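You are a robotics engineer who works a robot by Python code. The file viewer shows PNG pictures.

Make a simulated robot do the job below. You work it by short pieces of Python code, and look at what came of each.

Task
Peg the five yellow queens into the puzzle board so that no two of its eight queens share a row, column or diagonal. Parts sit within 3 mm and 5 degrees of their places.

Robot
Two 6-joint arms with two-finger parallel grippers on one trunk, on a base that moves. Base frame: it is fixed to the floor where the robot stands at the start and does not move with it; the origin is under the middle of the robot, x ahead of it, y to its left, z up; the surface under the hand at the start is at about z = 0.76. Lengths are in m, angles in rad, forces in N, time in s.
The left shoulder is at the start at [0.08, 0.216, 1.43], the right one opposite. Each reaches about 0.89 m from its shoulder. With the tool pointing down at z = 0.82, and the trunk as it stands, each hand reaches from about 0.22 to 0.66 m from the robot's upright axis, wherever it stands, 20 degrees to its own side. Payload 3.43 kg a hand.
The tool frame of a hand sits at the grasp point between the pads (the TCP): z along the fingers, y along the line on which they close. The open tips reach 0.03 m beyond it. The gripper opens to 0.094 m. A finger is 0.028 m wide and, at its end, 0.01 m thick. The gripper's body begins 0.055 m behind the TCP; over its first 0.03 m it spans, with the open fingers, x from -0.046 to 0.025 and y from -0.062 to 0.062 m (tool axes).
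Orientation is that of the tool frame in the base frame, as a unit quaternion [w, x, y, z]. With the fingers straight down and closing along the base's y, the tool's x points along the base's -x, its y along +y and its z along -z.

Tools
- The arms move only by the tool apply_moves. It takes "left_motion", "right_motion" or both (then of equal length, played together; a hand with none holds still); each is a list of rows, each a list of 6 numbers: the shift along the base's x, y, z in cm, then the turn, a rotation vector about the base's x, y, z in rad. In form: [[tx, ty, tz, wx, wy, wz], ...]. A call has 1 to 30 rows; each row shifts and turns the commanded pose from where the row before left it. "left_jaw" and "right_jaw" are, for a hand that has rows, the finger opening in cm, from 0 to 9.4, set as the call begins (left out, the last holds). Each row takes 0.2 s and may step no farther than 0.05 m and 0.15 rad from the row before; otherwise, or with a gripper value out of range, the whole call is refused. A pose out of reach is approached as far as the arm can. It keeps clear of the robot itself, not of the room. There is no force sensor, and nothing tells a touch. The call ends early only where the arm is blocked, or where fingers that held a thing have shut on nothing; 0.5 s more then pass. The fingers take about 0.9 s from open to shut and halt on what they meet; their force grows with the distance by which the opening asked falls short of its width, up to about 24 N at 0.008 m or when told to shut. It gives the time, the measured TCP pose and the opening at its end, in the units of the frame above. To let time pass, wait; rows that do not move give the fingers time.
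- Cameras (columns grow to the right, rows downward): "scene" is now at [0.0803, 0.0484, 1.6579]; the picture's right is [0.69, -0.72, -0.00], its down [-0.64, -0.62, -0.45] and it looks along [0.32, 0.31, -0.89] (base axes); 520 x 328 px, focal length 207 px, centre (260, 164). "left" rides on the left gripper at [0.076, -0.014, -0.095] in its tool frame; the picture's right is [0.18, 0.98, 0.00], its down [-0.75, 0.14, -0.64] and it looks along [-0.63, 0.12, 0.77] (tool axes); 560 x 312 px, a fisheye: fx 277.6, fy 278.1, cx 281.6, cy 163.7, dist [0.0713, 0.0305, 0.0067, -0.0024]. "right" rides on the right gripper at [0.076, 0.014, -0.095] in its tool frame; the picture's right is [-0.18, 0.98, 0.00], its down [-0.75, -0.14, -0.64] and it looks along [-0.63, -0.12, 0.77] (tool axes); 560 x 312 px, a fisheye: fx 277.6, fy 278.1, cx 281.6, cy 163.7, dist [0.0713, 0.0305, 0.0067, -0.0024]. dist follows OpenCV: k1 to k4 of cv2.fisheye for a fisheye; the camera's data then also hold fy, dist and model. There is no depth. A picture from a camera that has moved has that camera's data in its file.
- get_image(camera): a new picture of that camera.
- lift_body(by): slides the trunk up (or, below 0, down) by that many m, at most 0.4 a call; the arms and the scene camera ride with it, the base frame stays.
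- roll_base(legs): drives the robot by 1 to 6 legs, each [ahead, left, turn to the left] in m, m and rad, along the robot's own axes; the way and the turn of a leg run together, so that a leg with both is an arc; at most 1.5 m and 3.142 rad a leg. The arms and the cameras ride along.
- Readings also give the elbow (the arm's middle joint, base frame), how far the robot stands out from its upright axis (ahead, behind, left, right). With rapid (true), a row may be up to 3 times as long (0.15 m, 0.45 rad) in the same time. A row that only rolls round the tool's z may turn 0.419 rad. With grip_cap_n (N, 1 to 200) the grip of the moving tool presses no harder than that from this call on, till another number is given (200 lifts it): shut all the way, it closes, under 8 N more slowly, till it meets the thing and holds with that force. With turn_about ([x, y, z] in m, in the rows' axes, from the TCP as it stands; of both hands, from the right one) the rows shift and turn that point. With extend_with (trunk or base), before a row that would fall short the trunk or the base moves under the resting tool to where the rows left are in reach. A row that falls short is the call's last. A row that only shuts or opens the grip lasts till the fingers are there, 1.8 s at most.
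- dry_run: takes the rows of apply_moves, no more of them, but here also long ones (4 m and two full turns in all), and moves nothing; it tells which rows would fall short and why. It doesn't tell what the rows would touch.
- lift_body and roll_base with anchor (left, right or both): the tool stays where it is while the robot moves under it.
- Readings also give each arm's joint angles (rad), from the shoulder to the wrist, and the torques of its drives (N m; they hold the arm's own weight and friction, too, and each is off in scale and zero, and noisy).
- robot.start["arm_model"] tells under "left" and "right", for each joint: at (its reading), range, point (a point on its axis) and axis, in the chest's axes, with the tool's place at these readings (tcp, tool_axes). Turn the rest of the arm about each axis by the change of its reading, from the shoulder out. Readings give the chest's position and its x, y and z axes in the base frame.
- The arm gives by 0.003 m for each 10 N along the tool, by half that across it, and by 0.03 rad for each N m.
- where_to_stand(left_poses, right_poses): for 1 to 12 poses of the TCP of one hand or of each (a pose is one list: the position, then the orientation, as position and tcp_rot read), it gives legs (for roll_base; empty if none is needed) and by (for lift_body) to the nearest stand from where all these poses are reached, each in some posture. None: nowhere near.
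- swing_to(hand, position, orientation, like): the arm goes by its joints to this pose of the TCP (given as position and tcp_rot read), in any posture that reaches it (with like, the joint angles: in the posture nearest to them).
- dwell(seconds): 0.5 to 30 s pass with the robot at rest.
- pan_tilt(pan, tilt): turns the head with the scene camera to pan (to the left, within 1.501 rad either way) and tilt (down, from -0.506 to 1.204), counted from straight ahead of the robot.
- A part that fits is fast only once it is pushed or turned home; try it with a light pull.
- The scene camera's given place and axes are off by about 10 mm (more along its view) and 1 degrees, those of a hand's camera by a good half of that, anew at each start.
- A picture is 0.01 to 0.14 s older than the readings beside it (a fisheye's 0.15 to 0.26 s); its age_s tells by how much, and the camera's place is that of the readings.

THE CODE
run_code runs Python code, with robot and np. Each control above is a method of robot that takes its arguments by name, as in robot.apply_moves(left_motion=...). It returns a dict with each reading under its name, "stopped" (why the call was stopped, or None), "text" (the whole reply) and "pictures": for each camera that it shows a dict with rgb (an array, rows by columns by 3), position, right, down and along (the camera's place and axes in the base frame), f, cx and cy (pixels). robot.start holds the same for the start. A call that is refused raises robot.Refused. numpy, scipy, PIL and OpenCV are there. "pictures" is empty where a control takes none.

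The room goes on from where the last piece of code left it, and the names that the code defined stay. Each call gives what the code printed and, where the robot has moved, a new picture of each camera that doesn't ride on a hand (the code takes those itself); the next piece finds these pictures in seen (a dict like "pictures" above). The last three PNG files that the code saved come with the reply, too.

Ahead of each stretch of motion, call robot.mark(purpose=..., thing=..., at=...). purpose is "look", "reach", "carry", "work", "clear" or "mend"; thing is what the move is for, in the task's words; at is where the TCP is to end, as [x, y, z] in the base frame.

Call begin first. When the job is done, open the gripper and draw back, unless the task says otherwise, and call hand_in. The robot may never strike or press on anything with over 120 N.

Request:
begin()

```text
The code runs in /workdir/runs/start0.
clock: 0.0
left_position: [0.4598, 0.4306, 0.9843]
left_tcp_rot: [0.0, 0.001, 1.0, 0.001]
left_opening: 0.0942
left_joint angles: [0.517, 0.269, 0.0, 1.733, 0.0, -2.002, -0.517]
left_joint torques: [0.3, 16.64, -0.91, 7.43, 0.1, -0.04, 0.06]
left_elbow: [0.1939, 0.2821, 1.0917]
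right_position: [0.5313, -0.0104, 0.9835]
right_tcp_rot: [0.0, 0.0, 1.0, 0.0]
right_opening: 0.0938
right_joint angles: [-0.426, 0.429, 0.0, 1.492, 0.0, -1.92, 0.426]
right_joint torques: [0.1, 14.85, -0.23, 6.4, 0.18, 0.05, -0.28]
right_elbow: [0.2468, -0.1379, 1.1158]
trunk travel left (down, up): [-0.761, 0.079]
robot x, y, heading: [-0.0003, -0.0014, 0.002]
stands out: [0.582, 0.332, 0.493, 0.308]
chest position: [-0.0009, 0.0005, 1.4298]
chest axes: [[1.0, 0.0, -0.0002], [0.0, 1.0, -0.0001], [0.0002, 0.0001, 1.0]]
head pan, tilt: [0.768, 1.105]
at 0 s; pictures: scene
```

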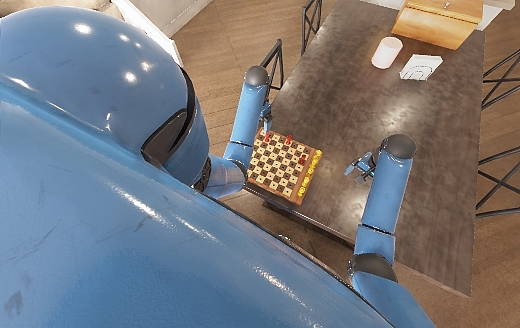

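```python
from PIL import Image
import cv2, json
print(robot.start.keys())
print(robot.start['arm_model'])
P={}
for c in ['scene','left','right']:
    r=robot.get_image(camera=c)
    p=r['pictures'][c]; P[c]=p
    print({k:v for k,v in p.items() if k!='rgb'})
def save(p,name,s=2,box=None):
    im=Image.fromarray(p['rgb'] if isinstance(p,dict) else p)
    if box: im=im.crop(box)
    im.resize((int(im.width*s),int(im.height*s)),Image.BICUBIC).save(name)
save(P['scene'],'s.png',8,(230,110,340,220))
save(P['left'],'l.png',2); save(P['right'],'r.png',2)
print(r['text'])
```

```text
dict_keys(['stopped', 'text', 'clock', 'left_position', 'left_tcp_rot', 'left_opening', 'left_joint angles', 'left_joint torques', 'left_elbow', 'right_position', 'right_tcp_rot', 'right_opening', 'right_joint angles', 'right_joint torques', 'right_elbow', 'trunk travel left (down, up)', 'robot x, y, heading', 'stands out', 'chest position', 'chest axes', 'head pan, tilt', 'pictures', 'arm_model'])
{'left': {'at': [0.51574, 0.26948, 0.0, 1.73294, 0.0, -2.00242, -0.51574], 'range': [[-1.8675, 1.8675], [-1.15192, 2.16421], [0.0, 0.0], [0.03491, 2.56563], [-2.86234, 2.86234], [-2.00713, 2.00713], [-3.00197, 3.00197]], 'point': [[0.0796, 0.2155, 0.1021], [0.0797, 0.2155, 0.0002], [0.1049, 0.2298, -0.1046], [0.1947, 0.2807, -0.3392], [0.2885, 0.3339, -0.3303], [0.4591, 0.4306, -0.2399], [0.4591, 0.4306, -0.3099]], 'axis': [[-0.0002, -0.0001, 1.0], [0.4932, -0.8699, 0.0], [0.0, 0.0, 0.0], [0.4932, -0.8699, 0.0], [-0.79, -0.448, -0.4186], [0.4933, -0.8699, 0.0], [-0.0002, -0.0001, 1.0]], 'slides': [False, False, False, False, False, False, False], 'tcp': [0.4591, 0.4306, -0.4449], 'tool_axes': [[-1.0, 0.0, -0.0002], [0.0, 1.0, 0.0001], [0.0002, 0.0001, -1.0]]}, 'right': {'at': [-0.42621, 0.42883, 0.0, 1.49138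, 0.0, -1.92021, 0.42603], 'range': [[-1.8675, 1.8675], [-1.15192, 2.16421], [0.0, 0.0], [0.03491, 2.56563], [-2.86234, 2.86234], [-2.00713, 2.00713], [-3.00197, 3.00197]], 'point': [[0.0796, -0.2158, 0.1021], [0.0797, -0.2158, 0.0002], [0.1209, -0.1971, -0.0987], [0.2476, -0.1395, -0.314], [0.3461, -0.0948, -0.3139], [0.5308, -0.011, -0.24], [0.5308, -0.0109, -0.31]], 'axis': [[0.0002, 0.0001, -1.0], [0.4134, -0.9106, 0.0], [0.0, 0.0, 0.0], [0.4134, -0.9106, 0.0], [0.8554, 0.3884, 0.3426], [0.4134, -0.9106, 0.0001], [0.0002, 0.0, -1.0]], 'slides': [False, False, False, False, False, False, False], 'tcp': [0.5308, -0.0109, -0.445], 'tool_axes': [[-1.0, -0.0001, -0.0002], [-0.0001, 1.0, 0.0], [0.0002, 0.0, -1.0]]}}
{'position': array([0.0803, 0.0484, 1.6579]), 'right': array([ 6.948e-01, -7.192e-01, -1.000e-04]), 'down': array([-0.6429, -0.621 , -0.4483]), 'along': array([ 0.3224,  0.3116, -0.8939]), 'f': 207.4, 'cx': 260.0, 'cy': 164.0, 'age_s': 0.107}
{'position': array([0.3841, 0.4173, 1.0797]), 'right': array([-0.1838,  0.983 , -0.0011]), 'down': array([0.7532, 0.1416, 0.6424]), 'along': array([ 0.6316,  0.1173, -0.7664]), 'f': 277.6, 'cx': 281.6, 'cy': 163.7, 'fy': 278.1, 'dist': array([ 0.0713,  0.0305,  0.0067, -0.0024]), 'model': 'fisheye', 'age_s': 0.206}
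{'position': array([0.4553, 0.0033, 1.0784]), 'right': array([ 0.1836,  0.983 , -0.0015]), 'down': array([ 0.7535, -0.1397,  0.6425]), 'along': array([ 0.6314, -0.1191, -0.7662]), 'f': 277.6, 'cx': 281.6, 'cy': 163.7, 'fy': 278.1, 'dist': array([ 0.0713,  0.0305,  0.0067, -0.0024]), 'model': 'fisheye', 'age_s': 0.154}
taken
at 0 s; pictures: s.png, l.png, r.png
```

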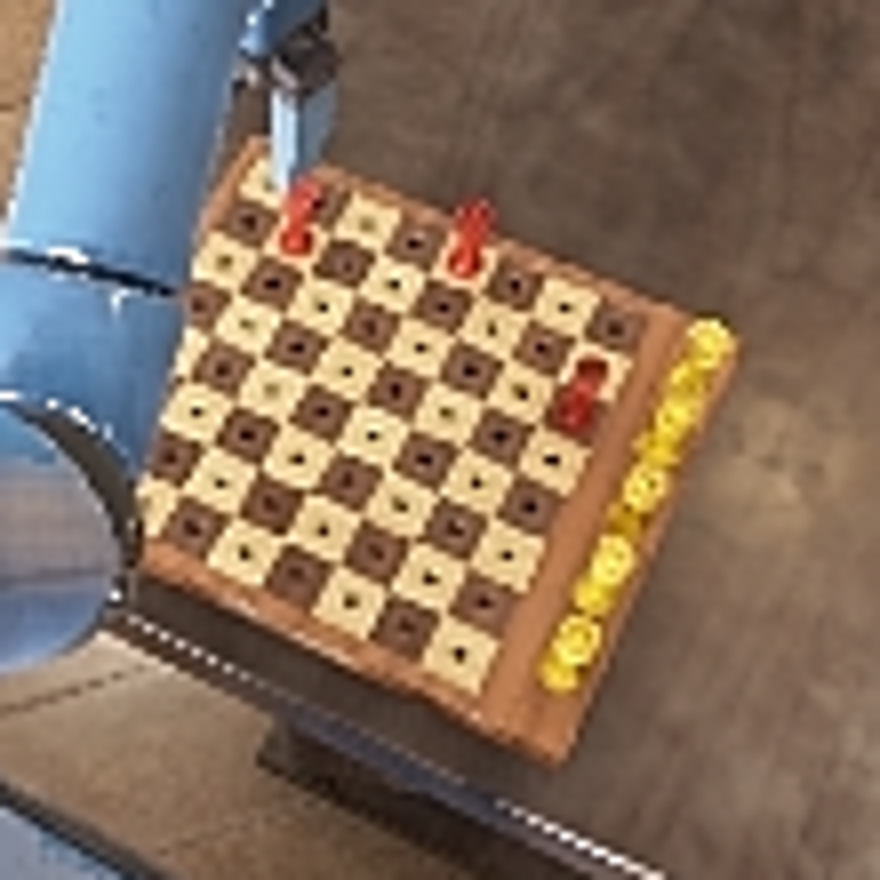

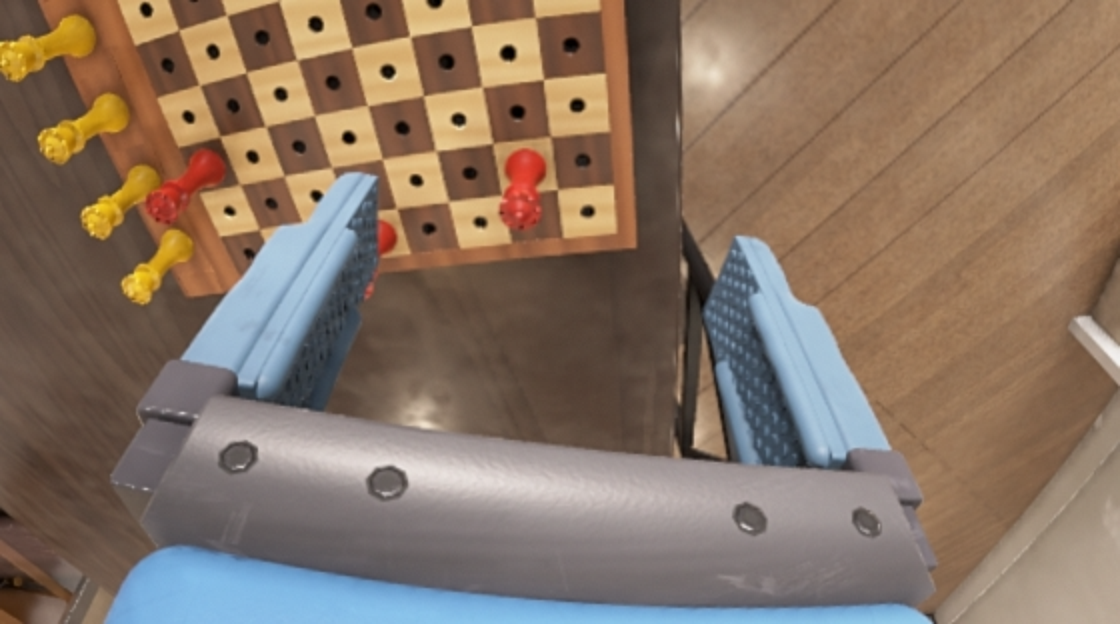

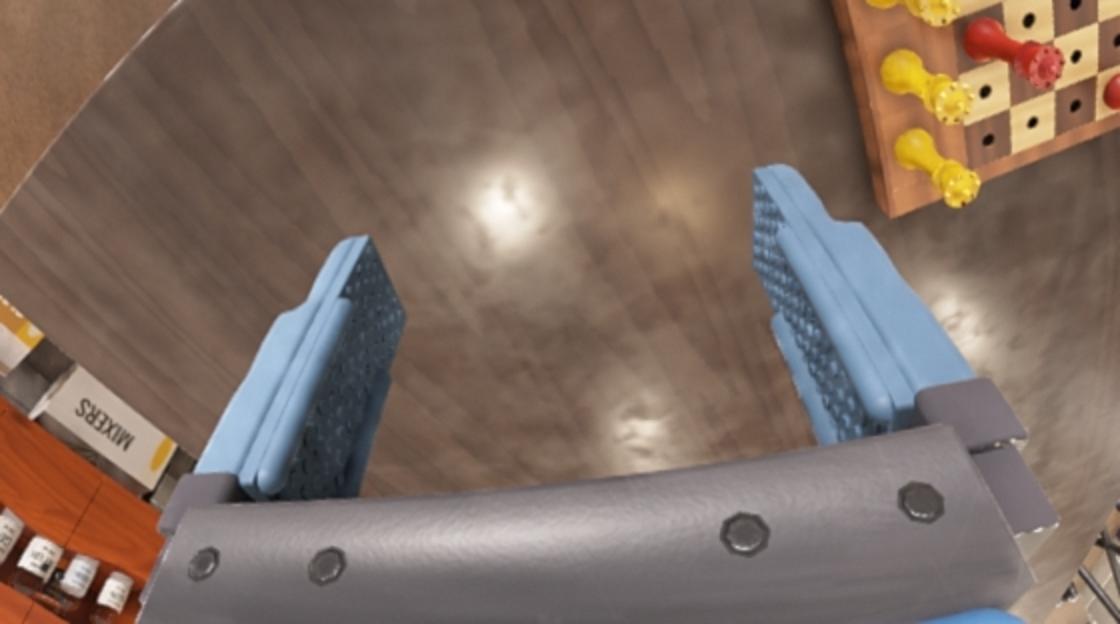

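```python
import itertools
from scipy.spatial.transform import Rotation as Rot
from scipy.optimize import least_squares
from scipy import ndimage as ndi
reds=[(7,3),(6,6),(5,0)]
for perm in itertools.permutations([1,2,4,5,7]):
    q=reds+list(enumerate(perm))
    if all(abs(a[0]-b[0])!=abs(a[1]-b[1]) for a,b in itertools.combinations(q,2)): print(q)
def camR(p): return np.array([p['right'],p['down'],p['along']],float)
def proj(p,X,dp=np.zeros(3),dr=np.zeros(3)):
    X=np.atleast_2d(X); R=camR(p)
    u,_,vt=np.linalg.svd(R);R=u@vt
    c=(X-p['position'])@R.T
    c=Rot.from_rotvec(dr).apply(c-dp)
    if 'dist' in p:
        r=np.hypot(c[:,0],c[:,1]); th=np.arctan2(r,c[:,2]); k=p['dist']
        td=th*(1+k[0]*th**2+k[1]*th**4+k[2]*th**6+k[3]*th**8)
        return np.c_[p['f']*td*c[:,0]/r+p['cx'],p['fy']*td*c[:,1]/r+p['cy']]
    return np.c_[p['f']*c[:,0]/c[:,2]+p['cx'],p['f']*c[:,1]/c[:,2]+p['cy']]
def ray(p,uv,dp=np.zeros(3),dr=np.zeros(3)):
    uv=np.atleast_2d(uv).astype(float); R=camR(p)
    u,_,vt=np.linalg.svd(R);R=u@vt
    x=(uv[:,0]-p['cx'])/p['f']; y=(uv[:,1]-p['cy'])/p.get('fy',p['f'])
    if 'dist' in p:
        td=np.hypot(x,y); th=td.copy(); k=p['dist']
        for _ in range(30): th=td/(1+k[0]*th**2+k[1]*th**4+k[2]*th**6+k[3]*th**8)
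        d=np.c_[np.sin(th)*x/td,np.sin(th)*y/td,np.cos(th)]
    else:
        d=np.c_[x,y,np.ones_like(x)]; d/=np.linalg.norm(d,axis=1)[:,None]
    d=Rot.from_rotvec(dr).inv().apply(d)
    return p['position']+dp@R, d@R
def onz(p,uv,z,**k):
    o,d=ray(p,uv,**k); return o+d*((z-o[2])/d[:,2])[:,None]
sc={(7,0):(617,328),(7,1):(565,307),(7,2):(514,285),(7,4):(414,243),(6,7):(250,222),(0,0):(459,653),(0,2):(351,600),(0,4):(244,553),(4,0):(552,460),(2,6):(197,412)}
for k,v in sc.items():
    uv=np.array(v)/8+[230,110]-0.5
    print(k,onz(P['scene'],uv,0.78).round(4))
lf={(7,7):(587,211),(6,7):(583,160),(5,7):(577,105),(4,7):(571,45),(7,0):(249,253),(6,0):(230,211),(4,0):(189,117),(3,0):(167,65),(4,4):(388,71)}
for k,v in lf.items():
    print(k,onz(P['left'],np.array(v)/2-0.5,0.78).round(4))
rt={(7,0):(988,139),(6,0):(985,92),(7,1):(1032,122),(7,2):(1075,105),(6,2):(1076,56),(5,1):(1029,20)}
for k,v in rt.items():
    print(k,onz(P['right'],np.array(v)/2-0.5,0.78).round(4))
```

```text
[(7, 3), (6, 6), (5, 0), (0, 2), (1, 5), (2, 1), (3, 4), (4, 7)]
(7, 0) [[0.6087 0.2416 0.78  ]]
(7, 1) [[0.5982 0.274  0.78  ]]
(7, 2) [[0.5886 0.3068 0.78  ]]
(7, 4) [[0.5688 0.3718 0.78  ]]
(6, 7) [[0.5085 0.4569 0.78  ]]
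(0, 0) [[0.3829 0.1748 0.78  ]]
(0, 2) [[0.3644 0.2391 0.78  ]]
(0, 4) [[0.3431 0.3024 0.78  ]]
(4, 0) [[0.5113 0.2133 0.78  ]]
(2, 6) [[0.389  0.3857 0.78  ]]
(7, 7) [[0.5377 0.4597 0.78  ]]
(6, 7) [[0.5056 0.4506 0.78  ]]
(5, 7) [[0.4742 0.4409 0.78  ]]
(4, 7) [[0.4426 0.4315 0.78  ]]
(7, 0) [[0.6048 0.2381 0.78  ]]
(6, 0) [[0.573  0.2291 0.78  ]]
(4, 0) [[0.5097 0.2103 0.78  ]]
(3, 0) [[0.4781 0.2003 0.78  ]]
(4, 4) [[0.4711 0.3366 0.78  ]]
(7, 0) [[0.5972 0.2476 0.78  ]]
(6, 0) [[0.566  0.2382 0.78  ]]
(7, 1) [[0.5877 0.2798 0.78  ]]
(7, 2) [[0.5777 0.3125 0.78  ]]
(6, 2) [[0.5456 0.303  0.78  ]]
(5, 1) [[0.5234 0.2611 0.78  ]]
at 0 s; pictures: none, as the robot has not moved
```

```python
def grid(b,ij):
    ij=np.atleast_2d(ij).astype(float)
    x,y,z,a,s=b[:5]
    ei=np.array([np.cos(a),np.sin(a),0]); ej=np.array([-np.sin(a),np.cos(a),0])
    return np.array([x,y,z])+s*(ij[:,:1]*ei+ij[:,1:2]*ej)
def hole(p,uv,rad):
    g=p['rgb'].astype(float).mean(2)
    uv=np.array(uv,float)
    H,W=g.shape
    for it in range(4):
        x0,y0=int(round(uv[0])),int(round(uv[1])); R=int(np.ceil(rad))+1
        if x0-R<0 or y0-R<0 or x0+R>=W or y0+R>=H: return None
        pa=g[y0-R:y0+R+1,x0-R:x0+R+1]
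        yy,xx=np.mgrid[y0-R:y0+R+1,x0-R:x0+R+1]
        d=np.hypot(xx-uv[0],yy-uv[1])
        bg=np.median(pa[(d>rad*0.8)&(d<=rad+0.5)]); mn=pa[d<=rad].min()
        if mn>0.65*bg: return None
        w=np.clip((bg*0.85-pa)/(bg*0.85-mn),0,0.7)*(d<=rad)
        uv=np.array([(w*xx).sum(),(w*yy).sum()])/w.sum()
    return uv
allij=[(i,j) for i in range(8) for j in range(8)]
def fit_simple(p,d):
    ks=list(d); uv=np.array([d[k] for k in ks])
    f=lambda v:(proj(p,grid([v[0],v[1],0.78,v[2],v[3]],ks),dr=np.array([v[4],v[5],0]))-uv).ravel()
    f2=lambda v:np.r_[f(v),v[4:6]/0.02]
    v=least_squares(f2,[0.38,0.17,0.29,0.033,0,0]).x
    return lambda ij:proj(p,grid([v[0],v[1],0.78,v[2],v[3]],ij),dr=np.array([v[4],v[5],0]))
def draw(p,pts,name,s=2,box=None,pts2=None):
    im=Image.fromarray(p['rgb']); o=np.zeros(2)
    if box: im=im.crop(box); o=np.array(box[:2])
    a=np.array(im.resize((int(im.width*s),int(im.height*s)),Image.BICUBIC))
    for pp,col in((pts,(0,255,0)),(pts2,(0,255,255))):
        if pp is None: continue
        for u in pp:
            c=(np.array(u)-o+0.5)*s-0.5
            cv2.drawMarker(a,(int(round(c[0])),int(round(c[1]))),col,cv2.MARKER_CROSS,9,1)
    Image.fromarray(a).save(name)
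obs={}
for c,d,rad in [('scene',{k:np.array(v)/8+[230,110]-0.5 for k,v in sc.items()},2.2),('left',{k:np.array(v)/2-0.5 for k,v in lf.items()},7),('right',{k:np.array(v)/2-0.5 for k,v in rt.items()},6)]:
    f=fit_simple(P[c],d); o={}
    for k in allij:
        if k in reds: continue
        u=f(k)[0]; h=hole(P[c],u,rad)
        if h is not None and np.linalg.norm(h-u)<(0.8 if c=='scene' else 1.5): o[k]=h
    obs[c]=o; print(c,len(o))
draw(P['scene'],obs['scene'].values(),'s.png',8,(230,110,340,220))
draw(P['left'],obs['left'].values(),'l.png',3.5,(0,0,340,170))
draw(P['right'],obs['right'].values(),'r.png',6,(400,0,560,120))
```

```text
scene 56
left 29
right 6
at 0 s; pictures: s.png, l.png, r.png
```

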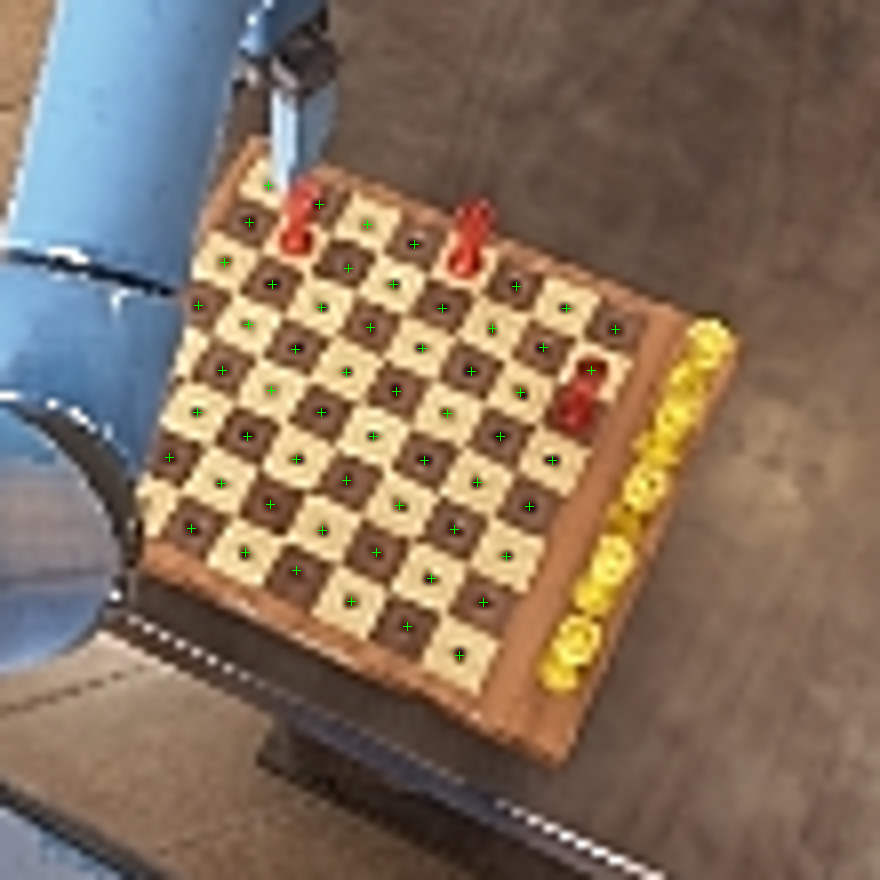

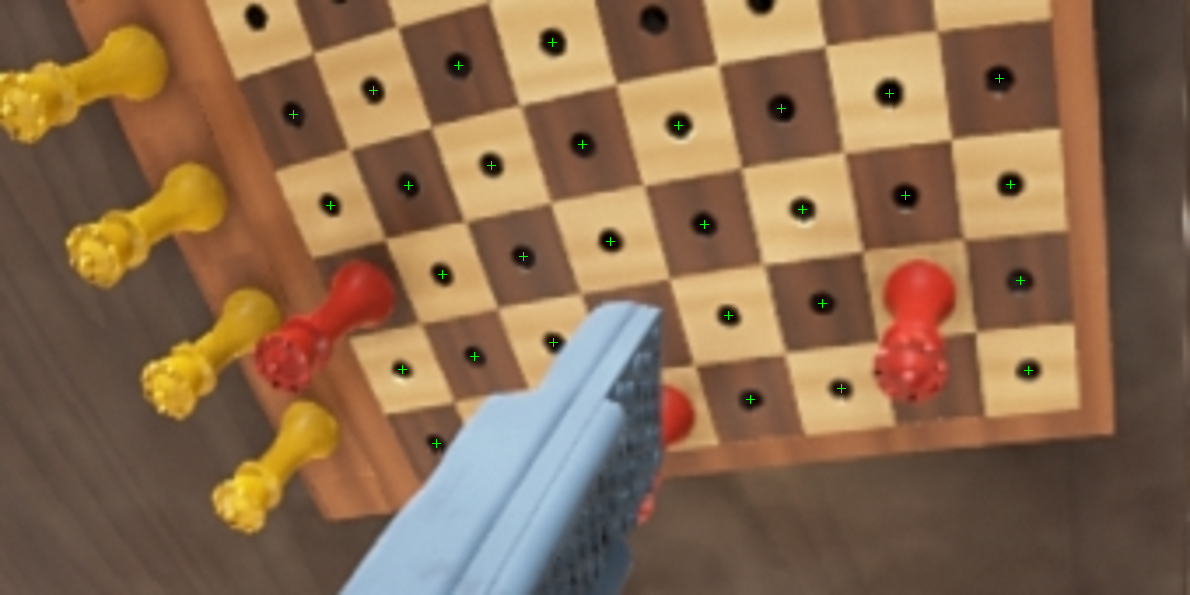

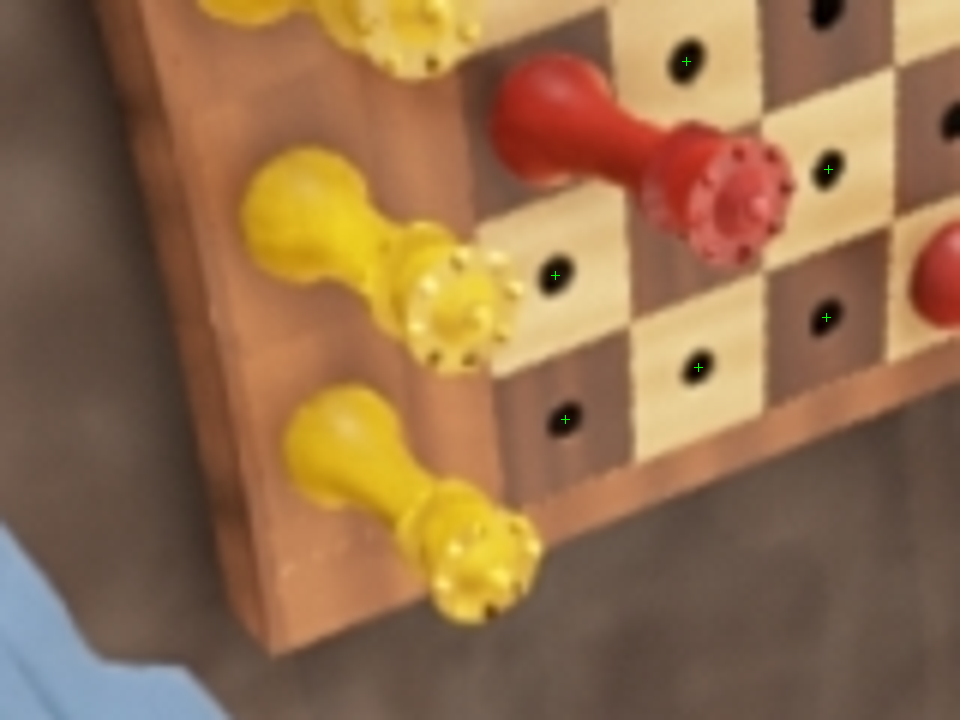

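```python
for k in [(7,7),(7,6),(6,0)]: obs['scene'].pop(k,None)
for k in [(7,0),(6,2)]: obs['left'].pop(k,None)
views=[(c,P[c],obs[c]) for c in P]
CI={'scene':0,'left':1,'right':2}
def unpack(v): return v[:5],{c:dict(dp=v[5+6*i:8+6*i],dr=v[8+6*i:11+6*i]) for c,i in CI.items()}
def res(v):
    b,E=unpack(v); out=[]
    for c,p,o in views:
        ks=list(o); out.append(((proj(p,grid(b,ks),**E[c])-np.array([o[k] for k in ks]))/0.2).ravel())
    for c in CI:
        s=1 if c=='scene' else 0.55
        out+= [E[c]['dp']/(np.array([0.006,0.006,0.01])*s),E[c]['dr']/(0.012*s)]
    return np.concatenate(out)
sol=least_squares(res,np.r_[0.38,0.17,0.78,0.29,0.033,np.zeros(18)],x_scale=0.01)
B,E=unpack(sol.x); cov=np.linalg.inv(sol.jac.T@sol.jac)
np.set_printoptions(precision=4,suppress=True,linewidth=150)
print(B,np.sqrt(np.diag(cov))[:5]); print(E); print(np.std(sol.fun))
def toij(b,X):
    X=np.atleast_2d(X); a=b[3]; d=X[:,:2]-b[:2]
    return np.c_[d@[np.cos(a),np.sin(a)],d@[-np.sin(a),np.cos(a)]]/b[4]
def tri(L):
    A=np.zeros((3,3));y=np.zeros(3)
    for c,p,uv in L:
        o,d=ray(p,uv,**E[c]); d=d[0]; M=np.eye(3)-np.outer(d,d); A+=M;y+=M@o
    return np.linalg.solve(A,y)
S=lambda u:('scene',P['scene'],(np.array(u)+.5)/8+[230,110]-0.5)
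Lf=lambda u:('left',P['left'],(np.array(u)+.5)/3.5-0.5)
Rg=lambda u:('right',P['right'],(np.array(u)+.5)/6+[400,0]-0.5)
for L in [[S((710,340)),Lf((238,505)),Rg((487,567))],[S((678,411)),Lf((168,389)),Rg((465,308))],[S((646,484)),Lf((95,256))],[Lf((283,361)),Rg((742,200))]]:
    X=tri(L); print(X,toij(B,X))
for u in [(710,340),(678,411),(646,484),(613,558),(579,638)]:
    X=onz(P['scene'],S(u)[2],B[2]+0.058,**E['scene']); print(X,toij(B,X))
for u in [(313,430),(250,317),(193,195),(131,62)]:
    X=onz(P['left'],Lf(u)[2],B[2]+0.004,**E['left']); print(X,toij(B,X))
save(P['left'],'l.png',8,(0,0,130,160))
```

```text
[0.378  0.174  0.7841 0.2934 0.033 ] [0.003  0.0024 0.005  0.0043 0.0003]
{'scene': {'dp': array([0.0039, 0.0038, 0.0073]), 'dr': array([-0.0009,  0.0056, -0.0019])}, 'left': {'dp': array([ 0.0021,  0.0005, -0.0055]), 'dr': array([-0.0059, -0.0015, -0.0015])}, 'right': {'dp': array([-0.0004,  0.0004,  0.0031]), 'dr': array([ 0.0045,  0.004 , -0.0012])}}
0.7113929894147827
[0.598  0.1855 0.8393] [[ 6.4835 -1.596 ]]
[0.5505 0.1712 0.8391] [[ 4.9809 -1.5937]]
[0.5034 0.1562 0.8379] [[ 3.4822 -1.6158]]
[0.5354 0.2223 0.8393] [[4.991  0.0215]]
[[0.5954 0.1847 0.8421]] [[ 6.4018 -1.5965]]
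[[0.5471 0.1702 0.8421]] [[ 4.8745 -1.5938]]
[[0.5    0.1556 0.8421]] [[ 3.3779 -1.6041]]
[[0.454  0.1416 0.8421]] [[ 1.9213 -1.6062]]
[[0.407  0.1266 0.8421]] [[ 0.4272 -1.6315]]
[[0.5977 0.1876 0.7881]] [[ 6.4941 -1.5331]]
[[0.5497 0.1707 0.7881]] [[ 4.9527 -1.6005]]
[[0.5027 0.1574 0.7881]] [[ 3.4719 -1.576 ]]
[[0.4559 0.1422 0.7881]] [[ 1.9833 -1.6071]]
at 0 s; pictures: l.png
```

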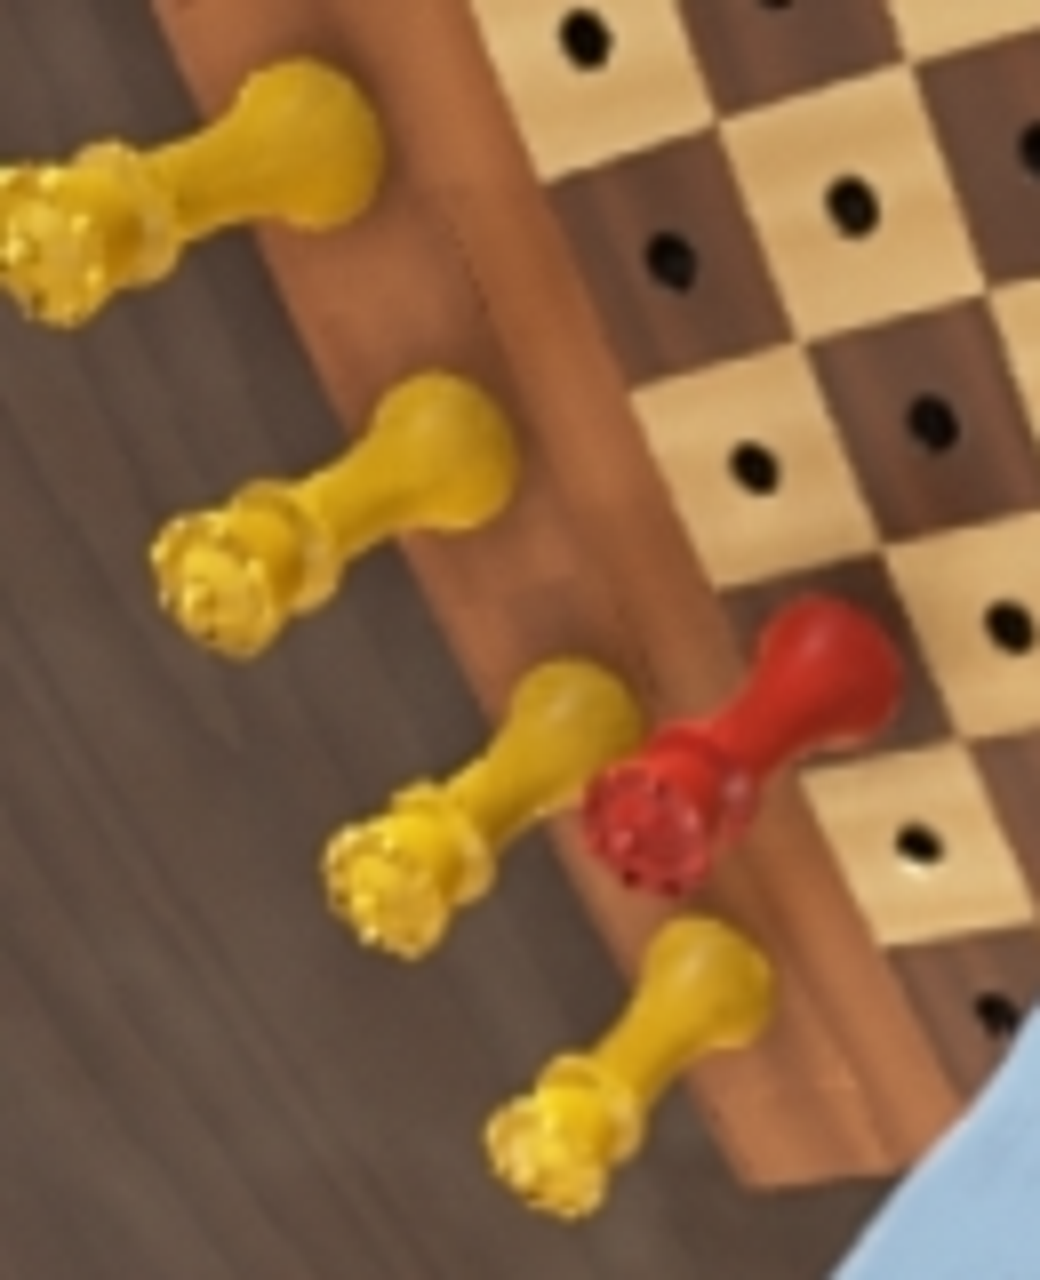

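```python
def q2R(q): return Rot.from_quat([q[1],q[2],q[3],q[0]])
R0=q2R([0,0,1,0])
cmd={'p':np.array([0.4595,0.4306,0.9847]),'R':R0}
LOG=[]
def rows_for(pts,Rgoal=None,n=None,vmax=0.035):
    pts=np.vstack([cmd['p']]+[np.array(p,float) for p in pts])
    s=np.r_[0,np.cumsum(np.linalg.norm(np.diff(pts,axis=0),axis=1))]
    w=np.zeros(3) if Rgoal is None else (Rgoal*cmd['R'].inv()).as_rotvec()
    if n is None: n=int(max(2,np.ceil(1.5*s[-1]/vmax),np.ceil(1.5*np.linalg.norm(w)/0.12)))
    t=np.linspace(0,1,n+1); u=3*t**2-2*t**3
    X=np.c_[[np.interp(u*s[-1],s,pts[:,k]) for k in range(3)]].T
    return np.c_[np.diff(X,axis=0)*100,np.diff(u)[:,None]*w].tolist()
def play(rows,jaw=None,**k):
    a=dict(left_motion=rows,**k)
    if jaw is not None: a['left_jaw']=jaw
    r=robot.apply_moves(**a)
    for row in rows:
        cmd['p']=cmd['p']+np.array(row[:3])/100; cmd['R']=Rot.from_rotvec(row[3:])*cmd['R']
    LOG.append((dict(cmd),r))
    print('t',r['clock'],'stop',r['stopped'],'cmd',cmd['p'],'pos',r['left_position'],'rot err',(q2R(r['left_tcp_rot'])*cmd['R'].inv()).as_rotvec(),'open',r['left_opening'],'tq',r['left_joint torques'])
    return r
def go(pts,Rgoal=None,jaw=None,n=None,vmax=0.035,**k): return play(rows_for(pts,Rgoal,n,vmax),jaw,**k)
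Rw=Rot.from_rotvec([0,0,B[3]])*R0
rack=[(0.5,-1.6),(2,-1.6),(3.5,-1.6),(5,-1.6),(6.5,-1.6)]
tg=[(0,2),(1,5),(2,1),(3,4),(4,7)]
def at(ij,z): X=grid(B,ij)[0].copy(); X[2]=z; return X
# reach check for all places
rows=[];pp=cmd['p'].copy();first=True
for a,b in zip(rack,tg):
    for X in [at(a,0.92),at(a,0.83),at(b,0.92),at(b,0.83)]:
        rows.append(list((X-pp)*100)+[0,0,B[3] if first else 0]);pp=X;first=False
print(robot.dry_run(left_motion=rows)['text'])
H=at(rack[0],0.90)
robot.mark(purpose='reach',thing='first yellow queen',at=at(rack[0],0.84).tolist())
r=go([H+[0.003,0.02,0.02],H],Rw,jaw=4.2,vmax=0.045)
print(r['text'],r['pictures'].keys())
p1=robot.get_image(camera='left')['pictures']['left']; save(p1,'l.png',2.5)
```

```text
every row is in reach
t 2.6 stop None cmd [0.409  0.1283 0.9   ] pos [0.4094, 0.1284, 0.9] rot err [ 0.0031  0.0065 -0.0023] open 0.0419 tq [0.54, 9.7, -0.84, 7.49, 0.19, 0.06, 0.01]
clock: 2.6
left_position: [0.4094, 0.1284, 0.9]
left_tcp_rot: [-0.003, -0.145, 0.989, 0.002]
left_opening: 0.0419
left_joint angles: [-0.26, -0.037, 0.0, 1.847, 0.0, -1.815, 0.552]
left_joint torques: [0.54, 9.7, -0.84, 7.49, 0.19, 0.06, 0.01]
left_elbow: [0.106, 0.2076, 1.0669]
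right_position: [0.5316, -0.0102, 0.9831]
right_tcp_rot: [0.0, 0.0, 1.0, 0.0]
right_opening: 0.0938
right_joint angles: [-0.426, 0.429, 0.0, 1.489, 0.0, -1.92, 0.426]
right_joint torques: [0.21, 14.89, -0.69, 6.58, 0.13, 0.04, -0.32]
right_elbow: [0.2468, -0.1379, 1.1158]
left joints allow a turn about the tool's z of: [3.491, -2.443]
trunk travel left (down, up): [-0.761, 0.079]
robot x, y, heading: [-0.0003, -0.0014, 0.002]
stands out: [0.582, 0.332, 0.305, 0.308]
chest position: [-0.0008, 0.0006, 1.4298]
chest axes: [[1.0, 0.0, -0.0003], [0.0, 1.0, -0.0001], [0.0003, 0.0001, 1.0]]
head pan, tilt: [0.768, 1.107] dict_keys([])
at 3 s; pictures: scene, l.png
```

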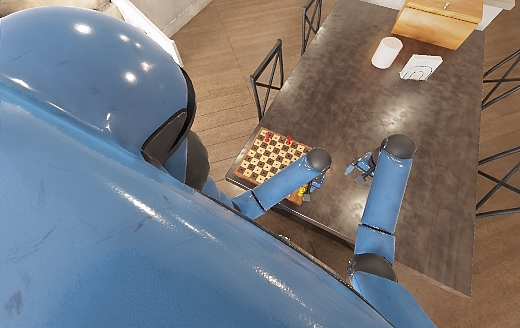

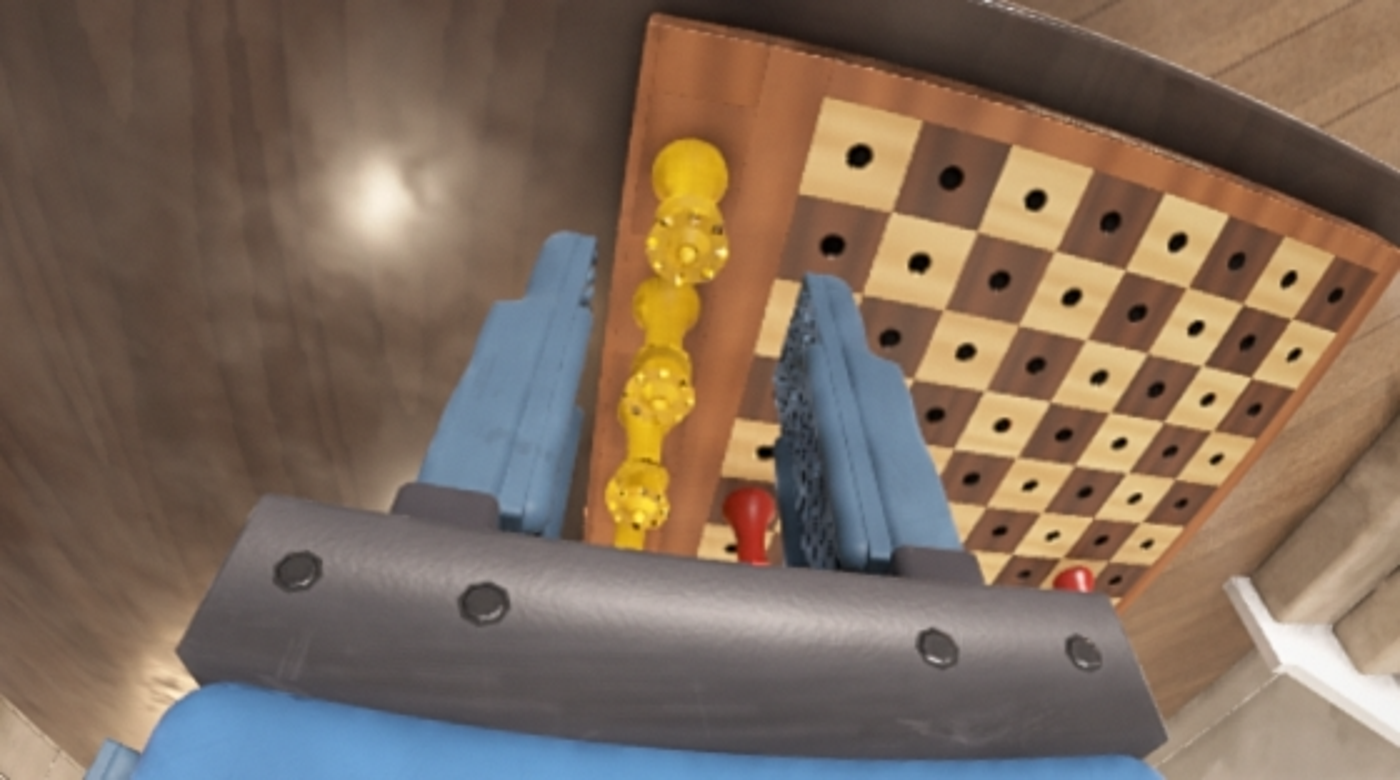

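```python
occupied=list(reds)
def pnp(p,e0=None,b=None,verbose=True):
    b=B if b is None else b
    e=dict(E['left']) if e0 is None else e0
    for tol in (7,2.5,1.0):
        o={}
        for k in allij:
            if k in occupied: continue
            X=grid(b,k); u=proj(p,X,**e)[0]
            rad=0.0062*p['f']/np.linalg.norm(X[0]-p['position'])+0.5
            h=hole(p,u,rad)
            if h is None or np.linalg.norm(h-u)>tol: continue
            x0,y0=np.round(h).astype(int);R=int(rad)
            pa=p['rgb'][y0-R:y0+R+1,x0-R:x0+R+1].astype(int)
            if ((pa[...,2]-pa[...,0])>12).mean()>0.01: continue
            o[k]=h
        ks=list(o); uv=np.array([o[k] for k in ks])
        s=least_squares(lambda v:(proj(p,grid(b,ks),v[:3],v[3:])-uv).ravel(),np.r_[e['dp'],e['dr']],loss='soft_l1',f_scale=0.3,x_scale=0.01)
        e=dict(dp=s.x[:3],dr=s.x[3:])
    rr=np.linalg.norm(s.fun.reshape(-1,2),axis=1)
    o={k:o[k] for k,r_ in zip(ks,rr) if r_<0.6}
    if verbose: print('pnp',len(o),'rms',np.sqrt((rr**2).mean()).round(3),e)
    return e,o
e1,o1=pnp(p1)
views.append(('left',p1,o1))
def bundle():
    global B,E
    def res(v):
        b,E=unpack(v); out=[]
        for n,(c,p,o) in enumerate(views):
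            d=v[23+6*n:29+6*n]
            ks=list(o); out.append(((proj(p,grid(b,ks),E[c]['dp']+d[:3],E[c]['dr']+d[3:])-np.array([o[k] for k in ks]))/0.2).ravel())
            out+=[d[:3]/0.0005,d[3:]/0.0015]
        for c in CI:
            s=1 if c=='scene' else 0.55
            out+= [E[c]['dp']/(np.array([0.006,0.006,0.01])*s),E[c]['dr']/(0.012*s)]
        return np.concatenate(out)
    sol=least_squares(res,np.r_[B,np.zeros(18+6*len(views))],x_scale=0.01)
    B,E=unpack(sol.x); cov=np.linalg.inv(sol.jac.T@sol.jac); sd=np.sqrt(np.diag(cov))
    print('B',B,B[4]*1000,sd[:5]); print(E['left'],sd[11:17]); print(sol.x[23:].reshape(-1,6)*1000)
bundle()
e1,o1=pnp(p1)
pts=[proj(p1,at(a,B[2]+h),**e1)[0] for a in rack[:3] for h in (0,0.04,0.05,0.06)]
draw(p1,pts,'l.png',6,(190,40,380,230),o1.values())
save(p1,'l2.png',12,(235,45,320,130))
```

```text
pnp 40 rms 0.183 {'dp': array([ 0.0039,  0.0009, -0.0064]), 'dr': array([-0.0024, -0.0012, -0.0013])}
B [0.3783 0.1742 0.7818 0.2947 0.0332] 33.18763956074613 [0.0026 0.0022 0.0031 0.0028 0.0001]
{'dp': array([ 0.0034,  0.0002, -0.0054]), 'dr': array([-0.0034, -0.0024, -0.0006])} [0.0023 0.0024 0.0033 0.0015 0.0021 0.0024]
[[ 0.0256  0.0274  0.0103 -0.0148  0.0956 -0.0122]
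 [ 0.081  -0.1257  0.205  -0.9355 -0.3186 -0.0752]
 [-0.0177  0.0149  0.0325  0.2496  0.1835 -0.0211]
 [-0.0021  0.1297 -0.2495  0.7578  0.1961  0.0451]]
pnp 40 rms 0.224 {'dp': array([ 0.0037,  0.0004, -0.0061]), 'dr': array([-0.0024, -0.0007,  0.0004])}
at 3 s; pictures: l.png, l2.png
```

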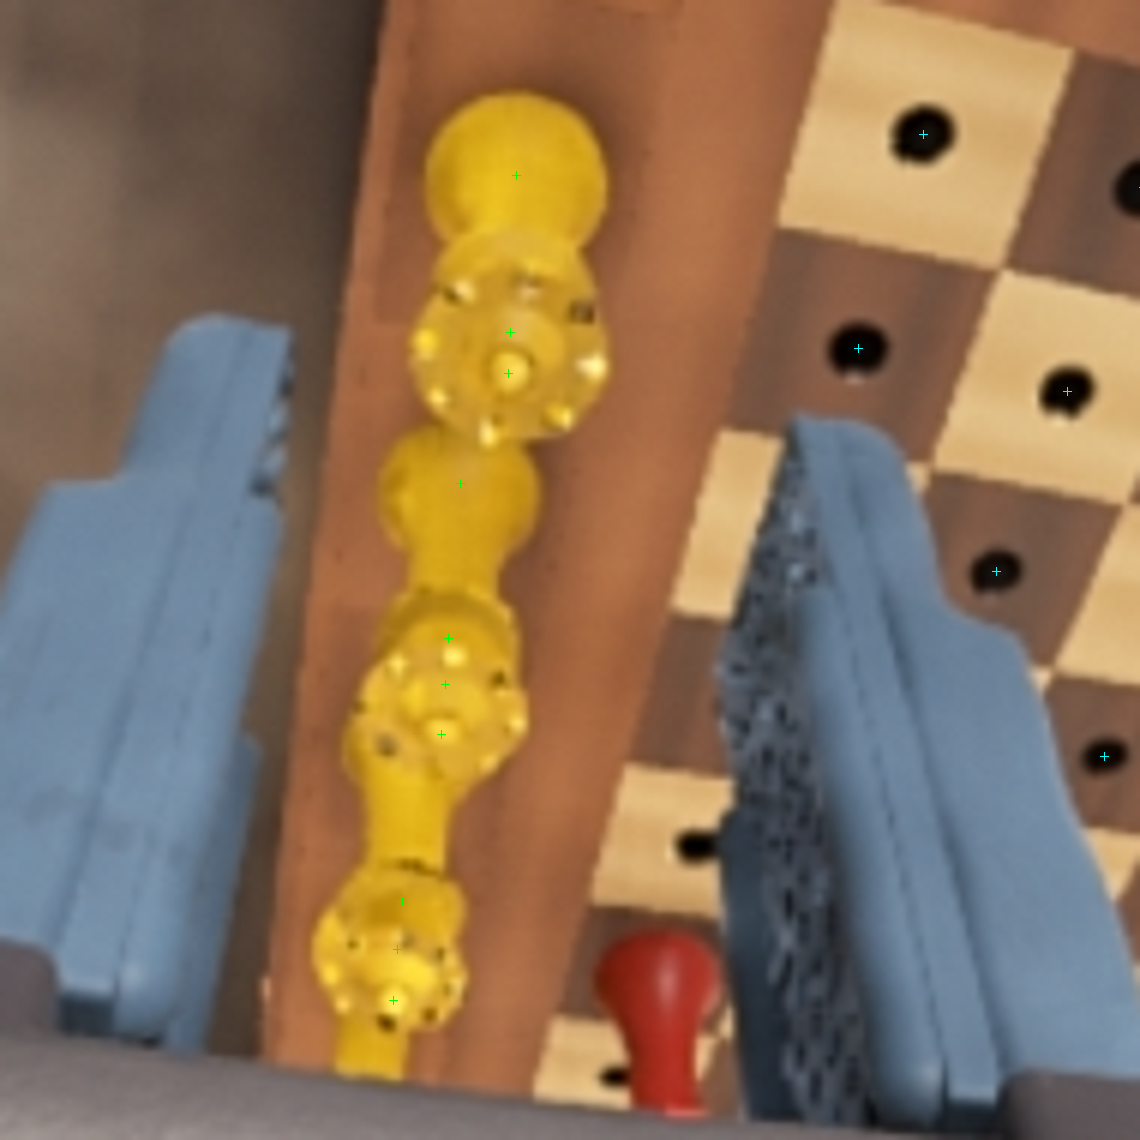

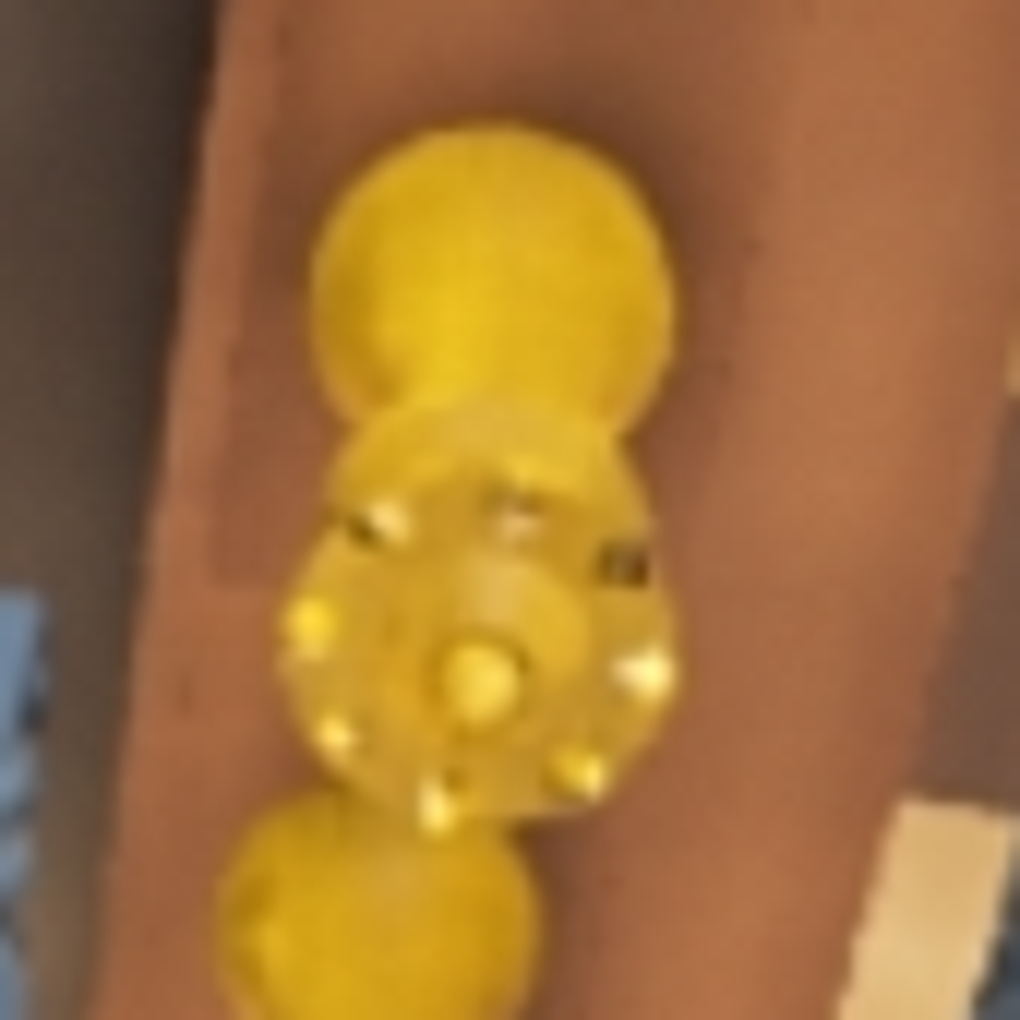

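```python
def tool_cam(p,pos,q):
    R=q2R(q).inv(); t=dict(p)
    t['position']=R.apply(p['position']-np.array(pos))
    for k in ('right','down','along'): t[k]=R.apply(p[k])
    return t
t1=tool_cam(p1,r['left_position'],r['left_tcp_rot']); t0=tool_cam(P['left'],robot.start['left_position'],robot.start['left_tcp_rot'])
print(t1['position'],t0['position'],t1['along'],t0['along'])
def pair(t,u1,u2,w):
    o,d=ray(t,np.array([u1,u2]),**E['left'])
    s,res_,_,_=np.linalg.lstsq(np.c_[-d[0],d[1]],np.array([0,w,0]),rcond=None)
    a,b=o+s[0]*d[0],o+s[1]*d[1]; print(a,b,(a+b)/2)
c6=lambda u:(np.array(u)+.5)/6+[190,40]-.5
pair(t1,c6((293,328)),c6((793,413)),0.0419)
pair(t0,np.array((377.5,177.5))/2-.5,np.array((737.5,237.5))/2-.5,0.094)
# screws on the body (symmetric pairs)
c25=lambda u:(np.array(u)+.5)/2.5-.5
for w in (0.04,0.05): pair(t1,c25((484,604)),c25((937,648)),w)
for w in (0.08,0.09): pair(t1,c25((297,571)),c25((1083,652)),w)
save(P['left'],'l.png',5,(140,70,420,250))
save(p1,'l2.png',9,(210,80,360,190))
```

```text
[ 0.0759 -0.0137 -0.0949] [ 0.0757 -0.0133 -0.0954] [-0.6324  0.1169  0.7658] [-0.6314  0.117   0.7666]
[ 0.0183 -0.0207  0.0239] [0.0182 0.0212 0.0239] [0.0183 0.0003 0.0239]
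[ 0.0166 -0.0459  0.0253] [0.0168 0.0481 0.0253] [0.0167 0.0011 0.0253]
[ 0.0301 -0.02   -0.0674] [ 0.0301  0.02   -0.0673] [ 0.0301 -0.     -0.0674]
[ 0.0176 -0.0223 -0.0595] [ 0.0177  0.0277 -0.0594] [ 0.0177  0.0027 -0.0594]
[ 0.0254 -0.039  -0.0643] [ 0.0254  0.041  -0.0642] [ 0.0254  0.001  -0.0643]
[ 0.0186 -0.0425 -0.06  ] [ 0.0186  0.0475 -0.0599] [ 0.0186  0.0025 -0.0599]
at 3 s; pictures: l.png, l2.png
```

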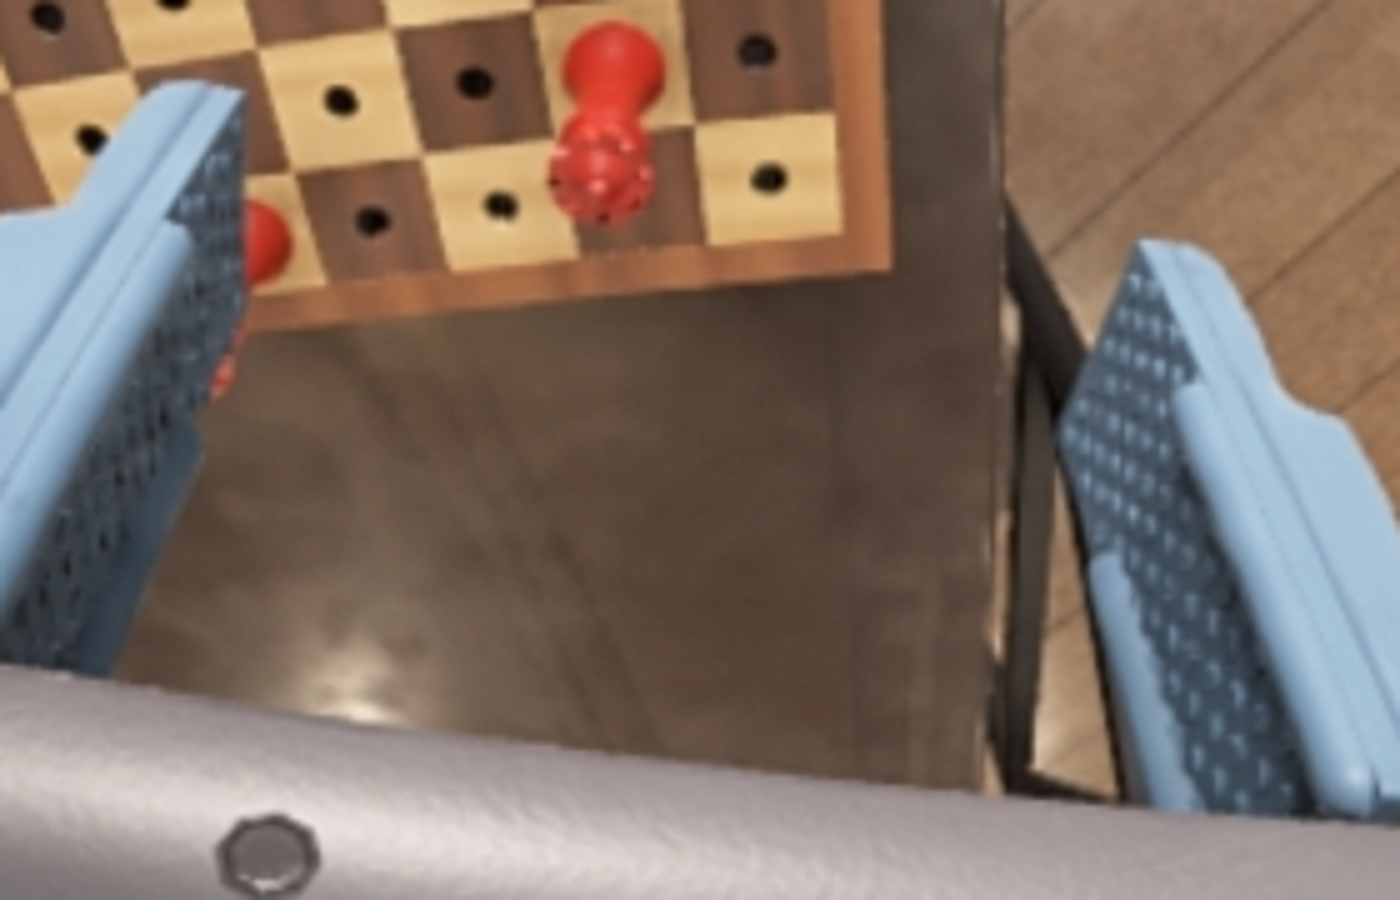

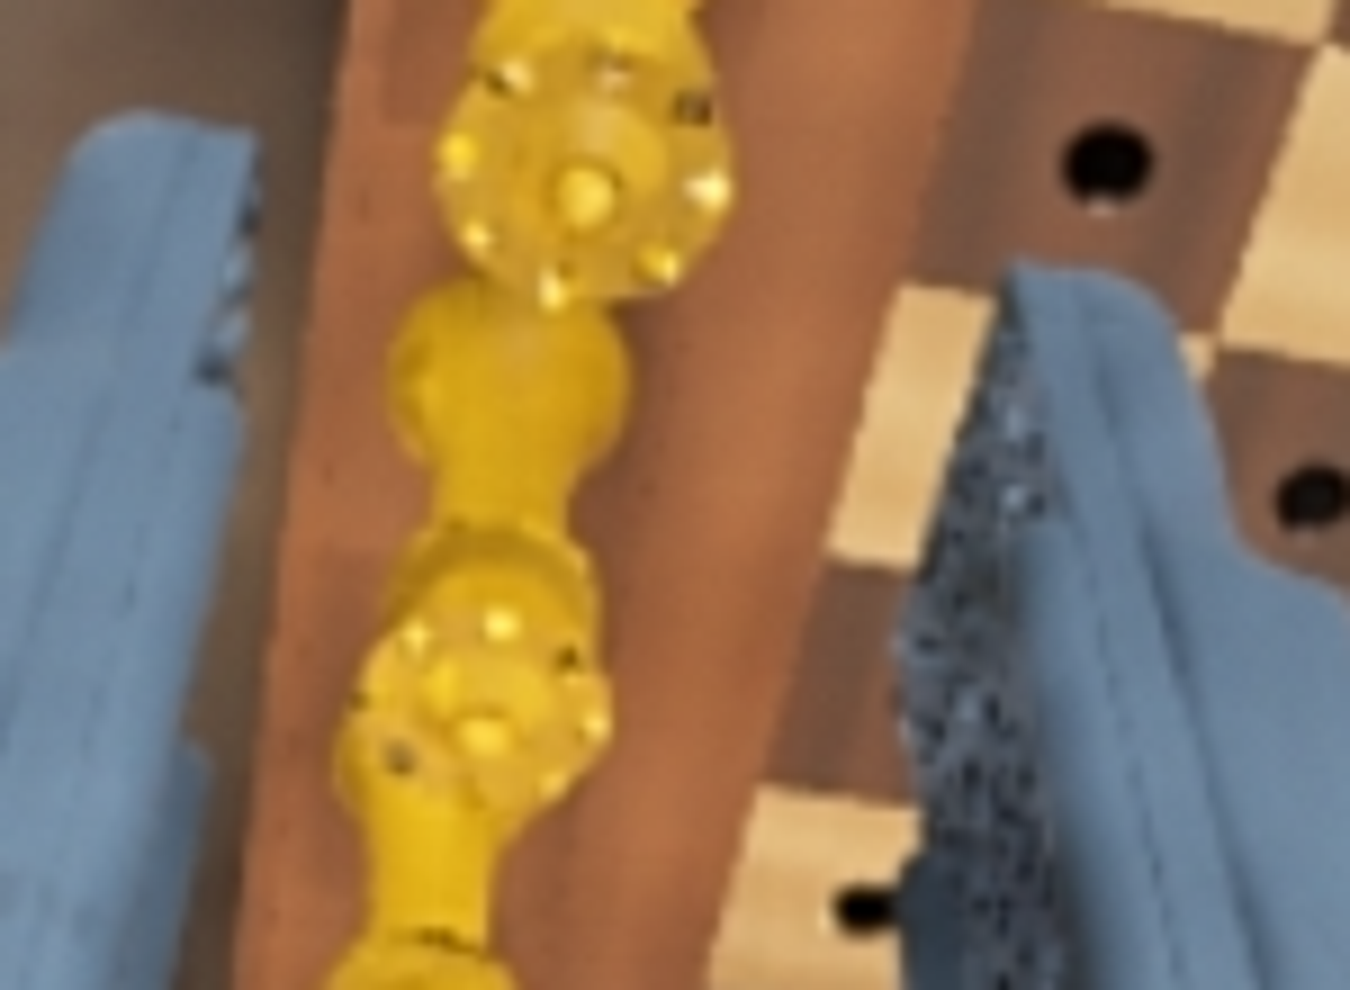

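```python
ei=np.array([np.cos(B[3]),np.sin(B[3]),0]); ej=np.array([-np.sin(B[3]),np.cos(B[3]),0])
off=0.0008*ei-0.0013*ej
ZG=0.838
G=at(rack[0],ZG)+off
robot.mark(purpose='reach',thing='first yellow queen',at=G.tolist())
r=go([G+[0,0,0.04],G],n=5)
def snap():
    r=robot.get_image(camera='left'); return r['pictures']['left']
p2=snap(); r2=r
e2,o2=pnp(p2)
pts=[proj(p2,at(a,B[2]+h),**e2)[0] for a in rack[:2] for h in (0,0.04,0.05,0.06)]
draw(p2,pts,'l.png',5,(170,70,400,270),o2.values()); save(p2,'l2.png',2)
```

```text
t 4.0 stop None cmd [0.4107 0.1272 0.838 ] pos [0.408, 0.1259, 0.8375] rot err [ 0.0011  0.0062 -0.0023] open 0.0419 tq [0.42, 10.39, -0.79, 8.05, 0.14, -0.15, 0.05]
pnp 30 rms 0.149 {'dp': array([ 0.0024,  0.0008, -0.0054]), 'dr': array([-0.0035,  0.0001,  0.0015])}
at 4 s; pictures: scene, l.png, l2.png
```

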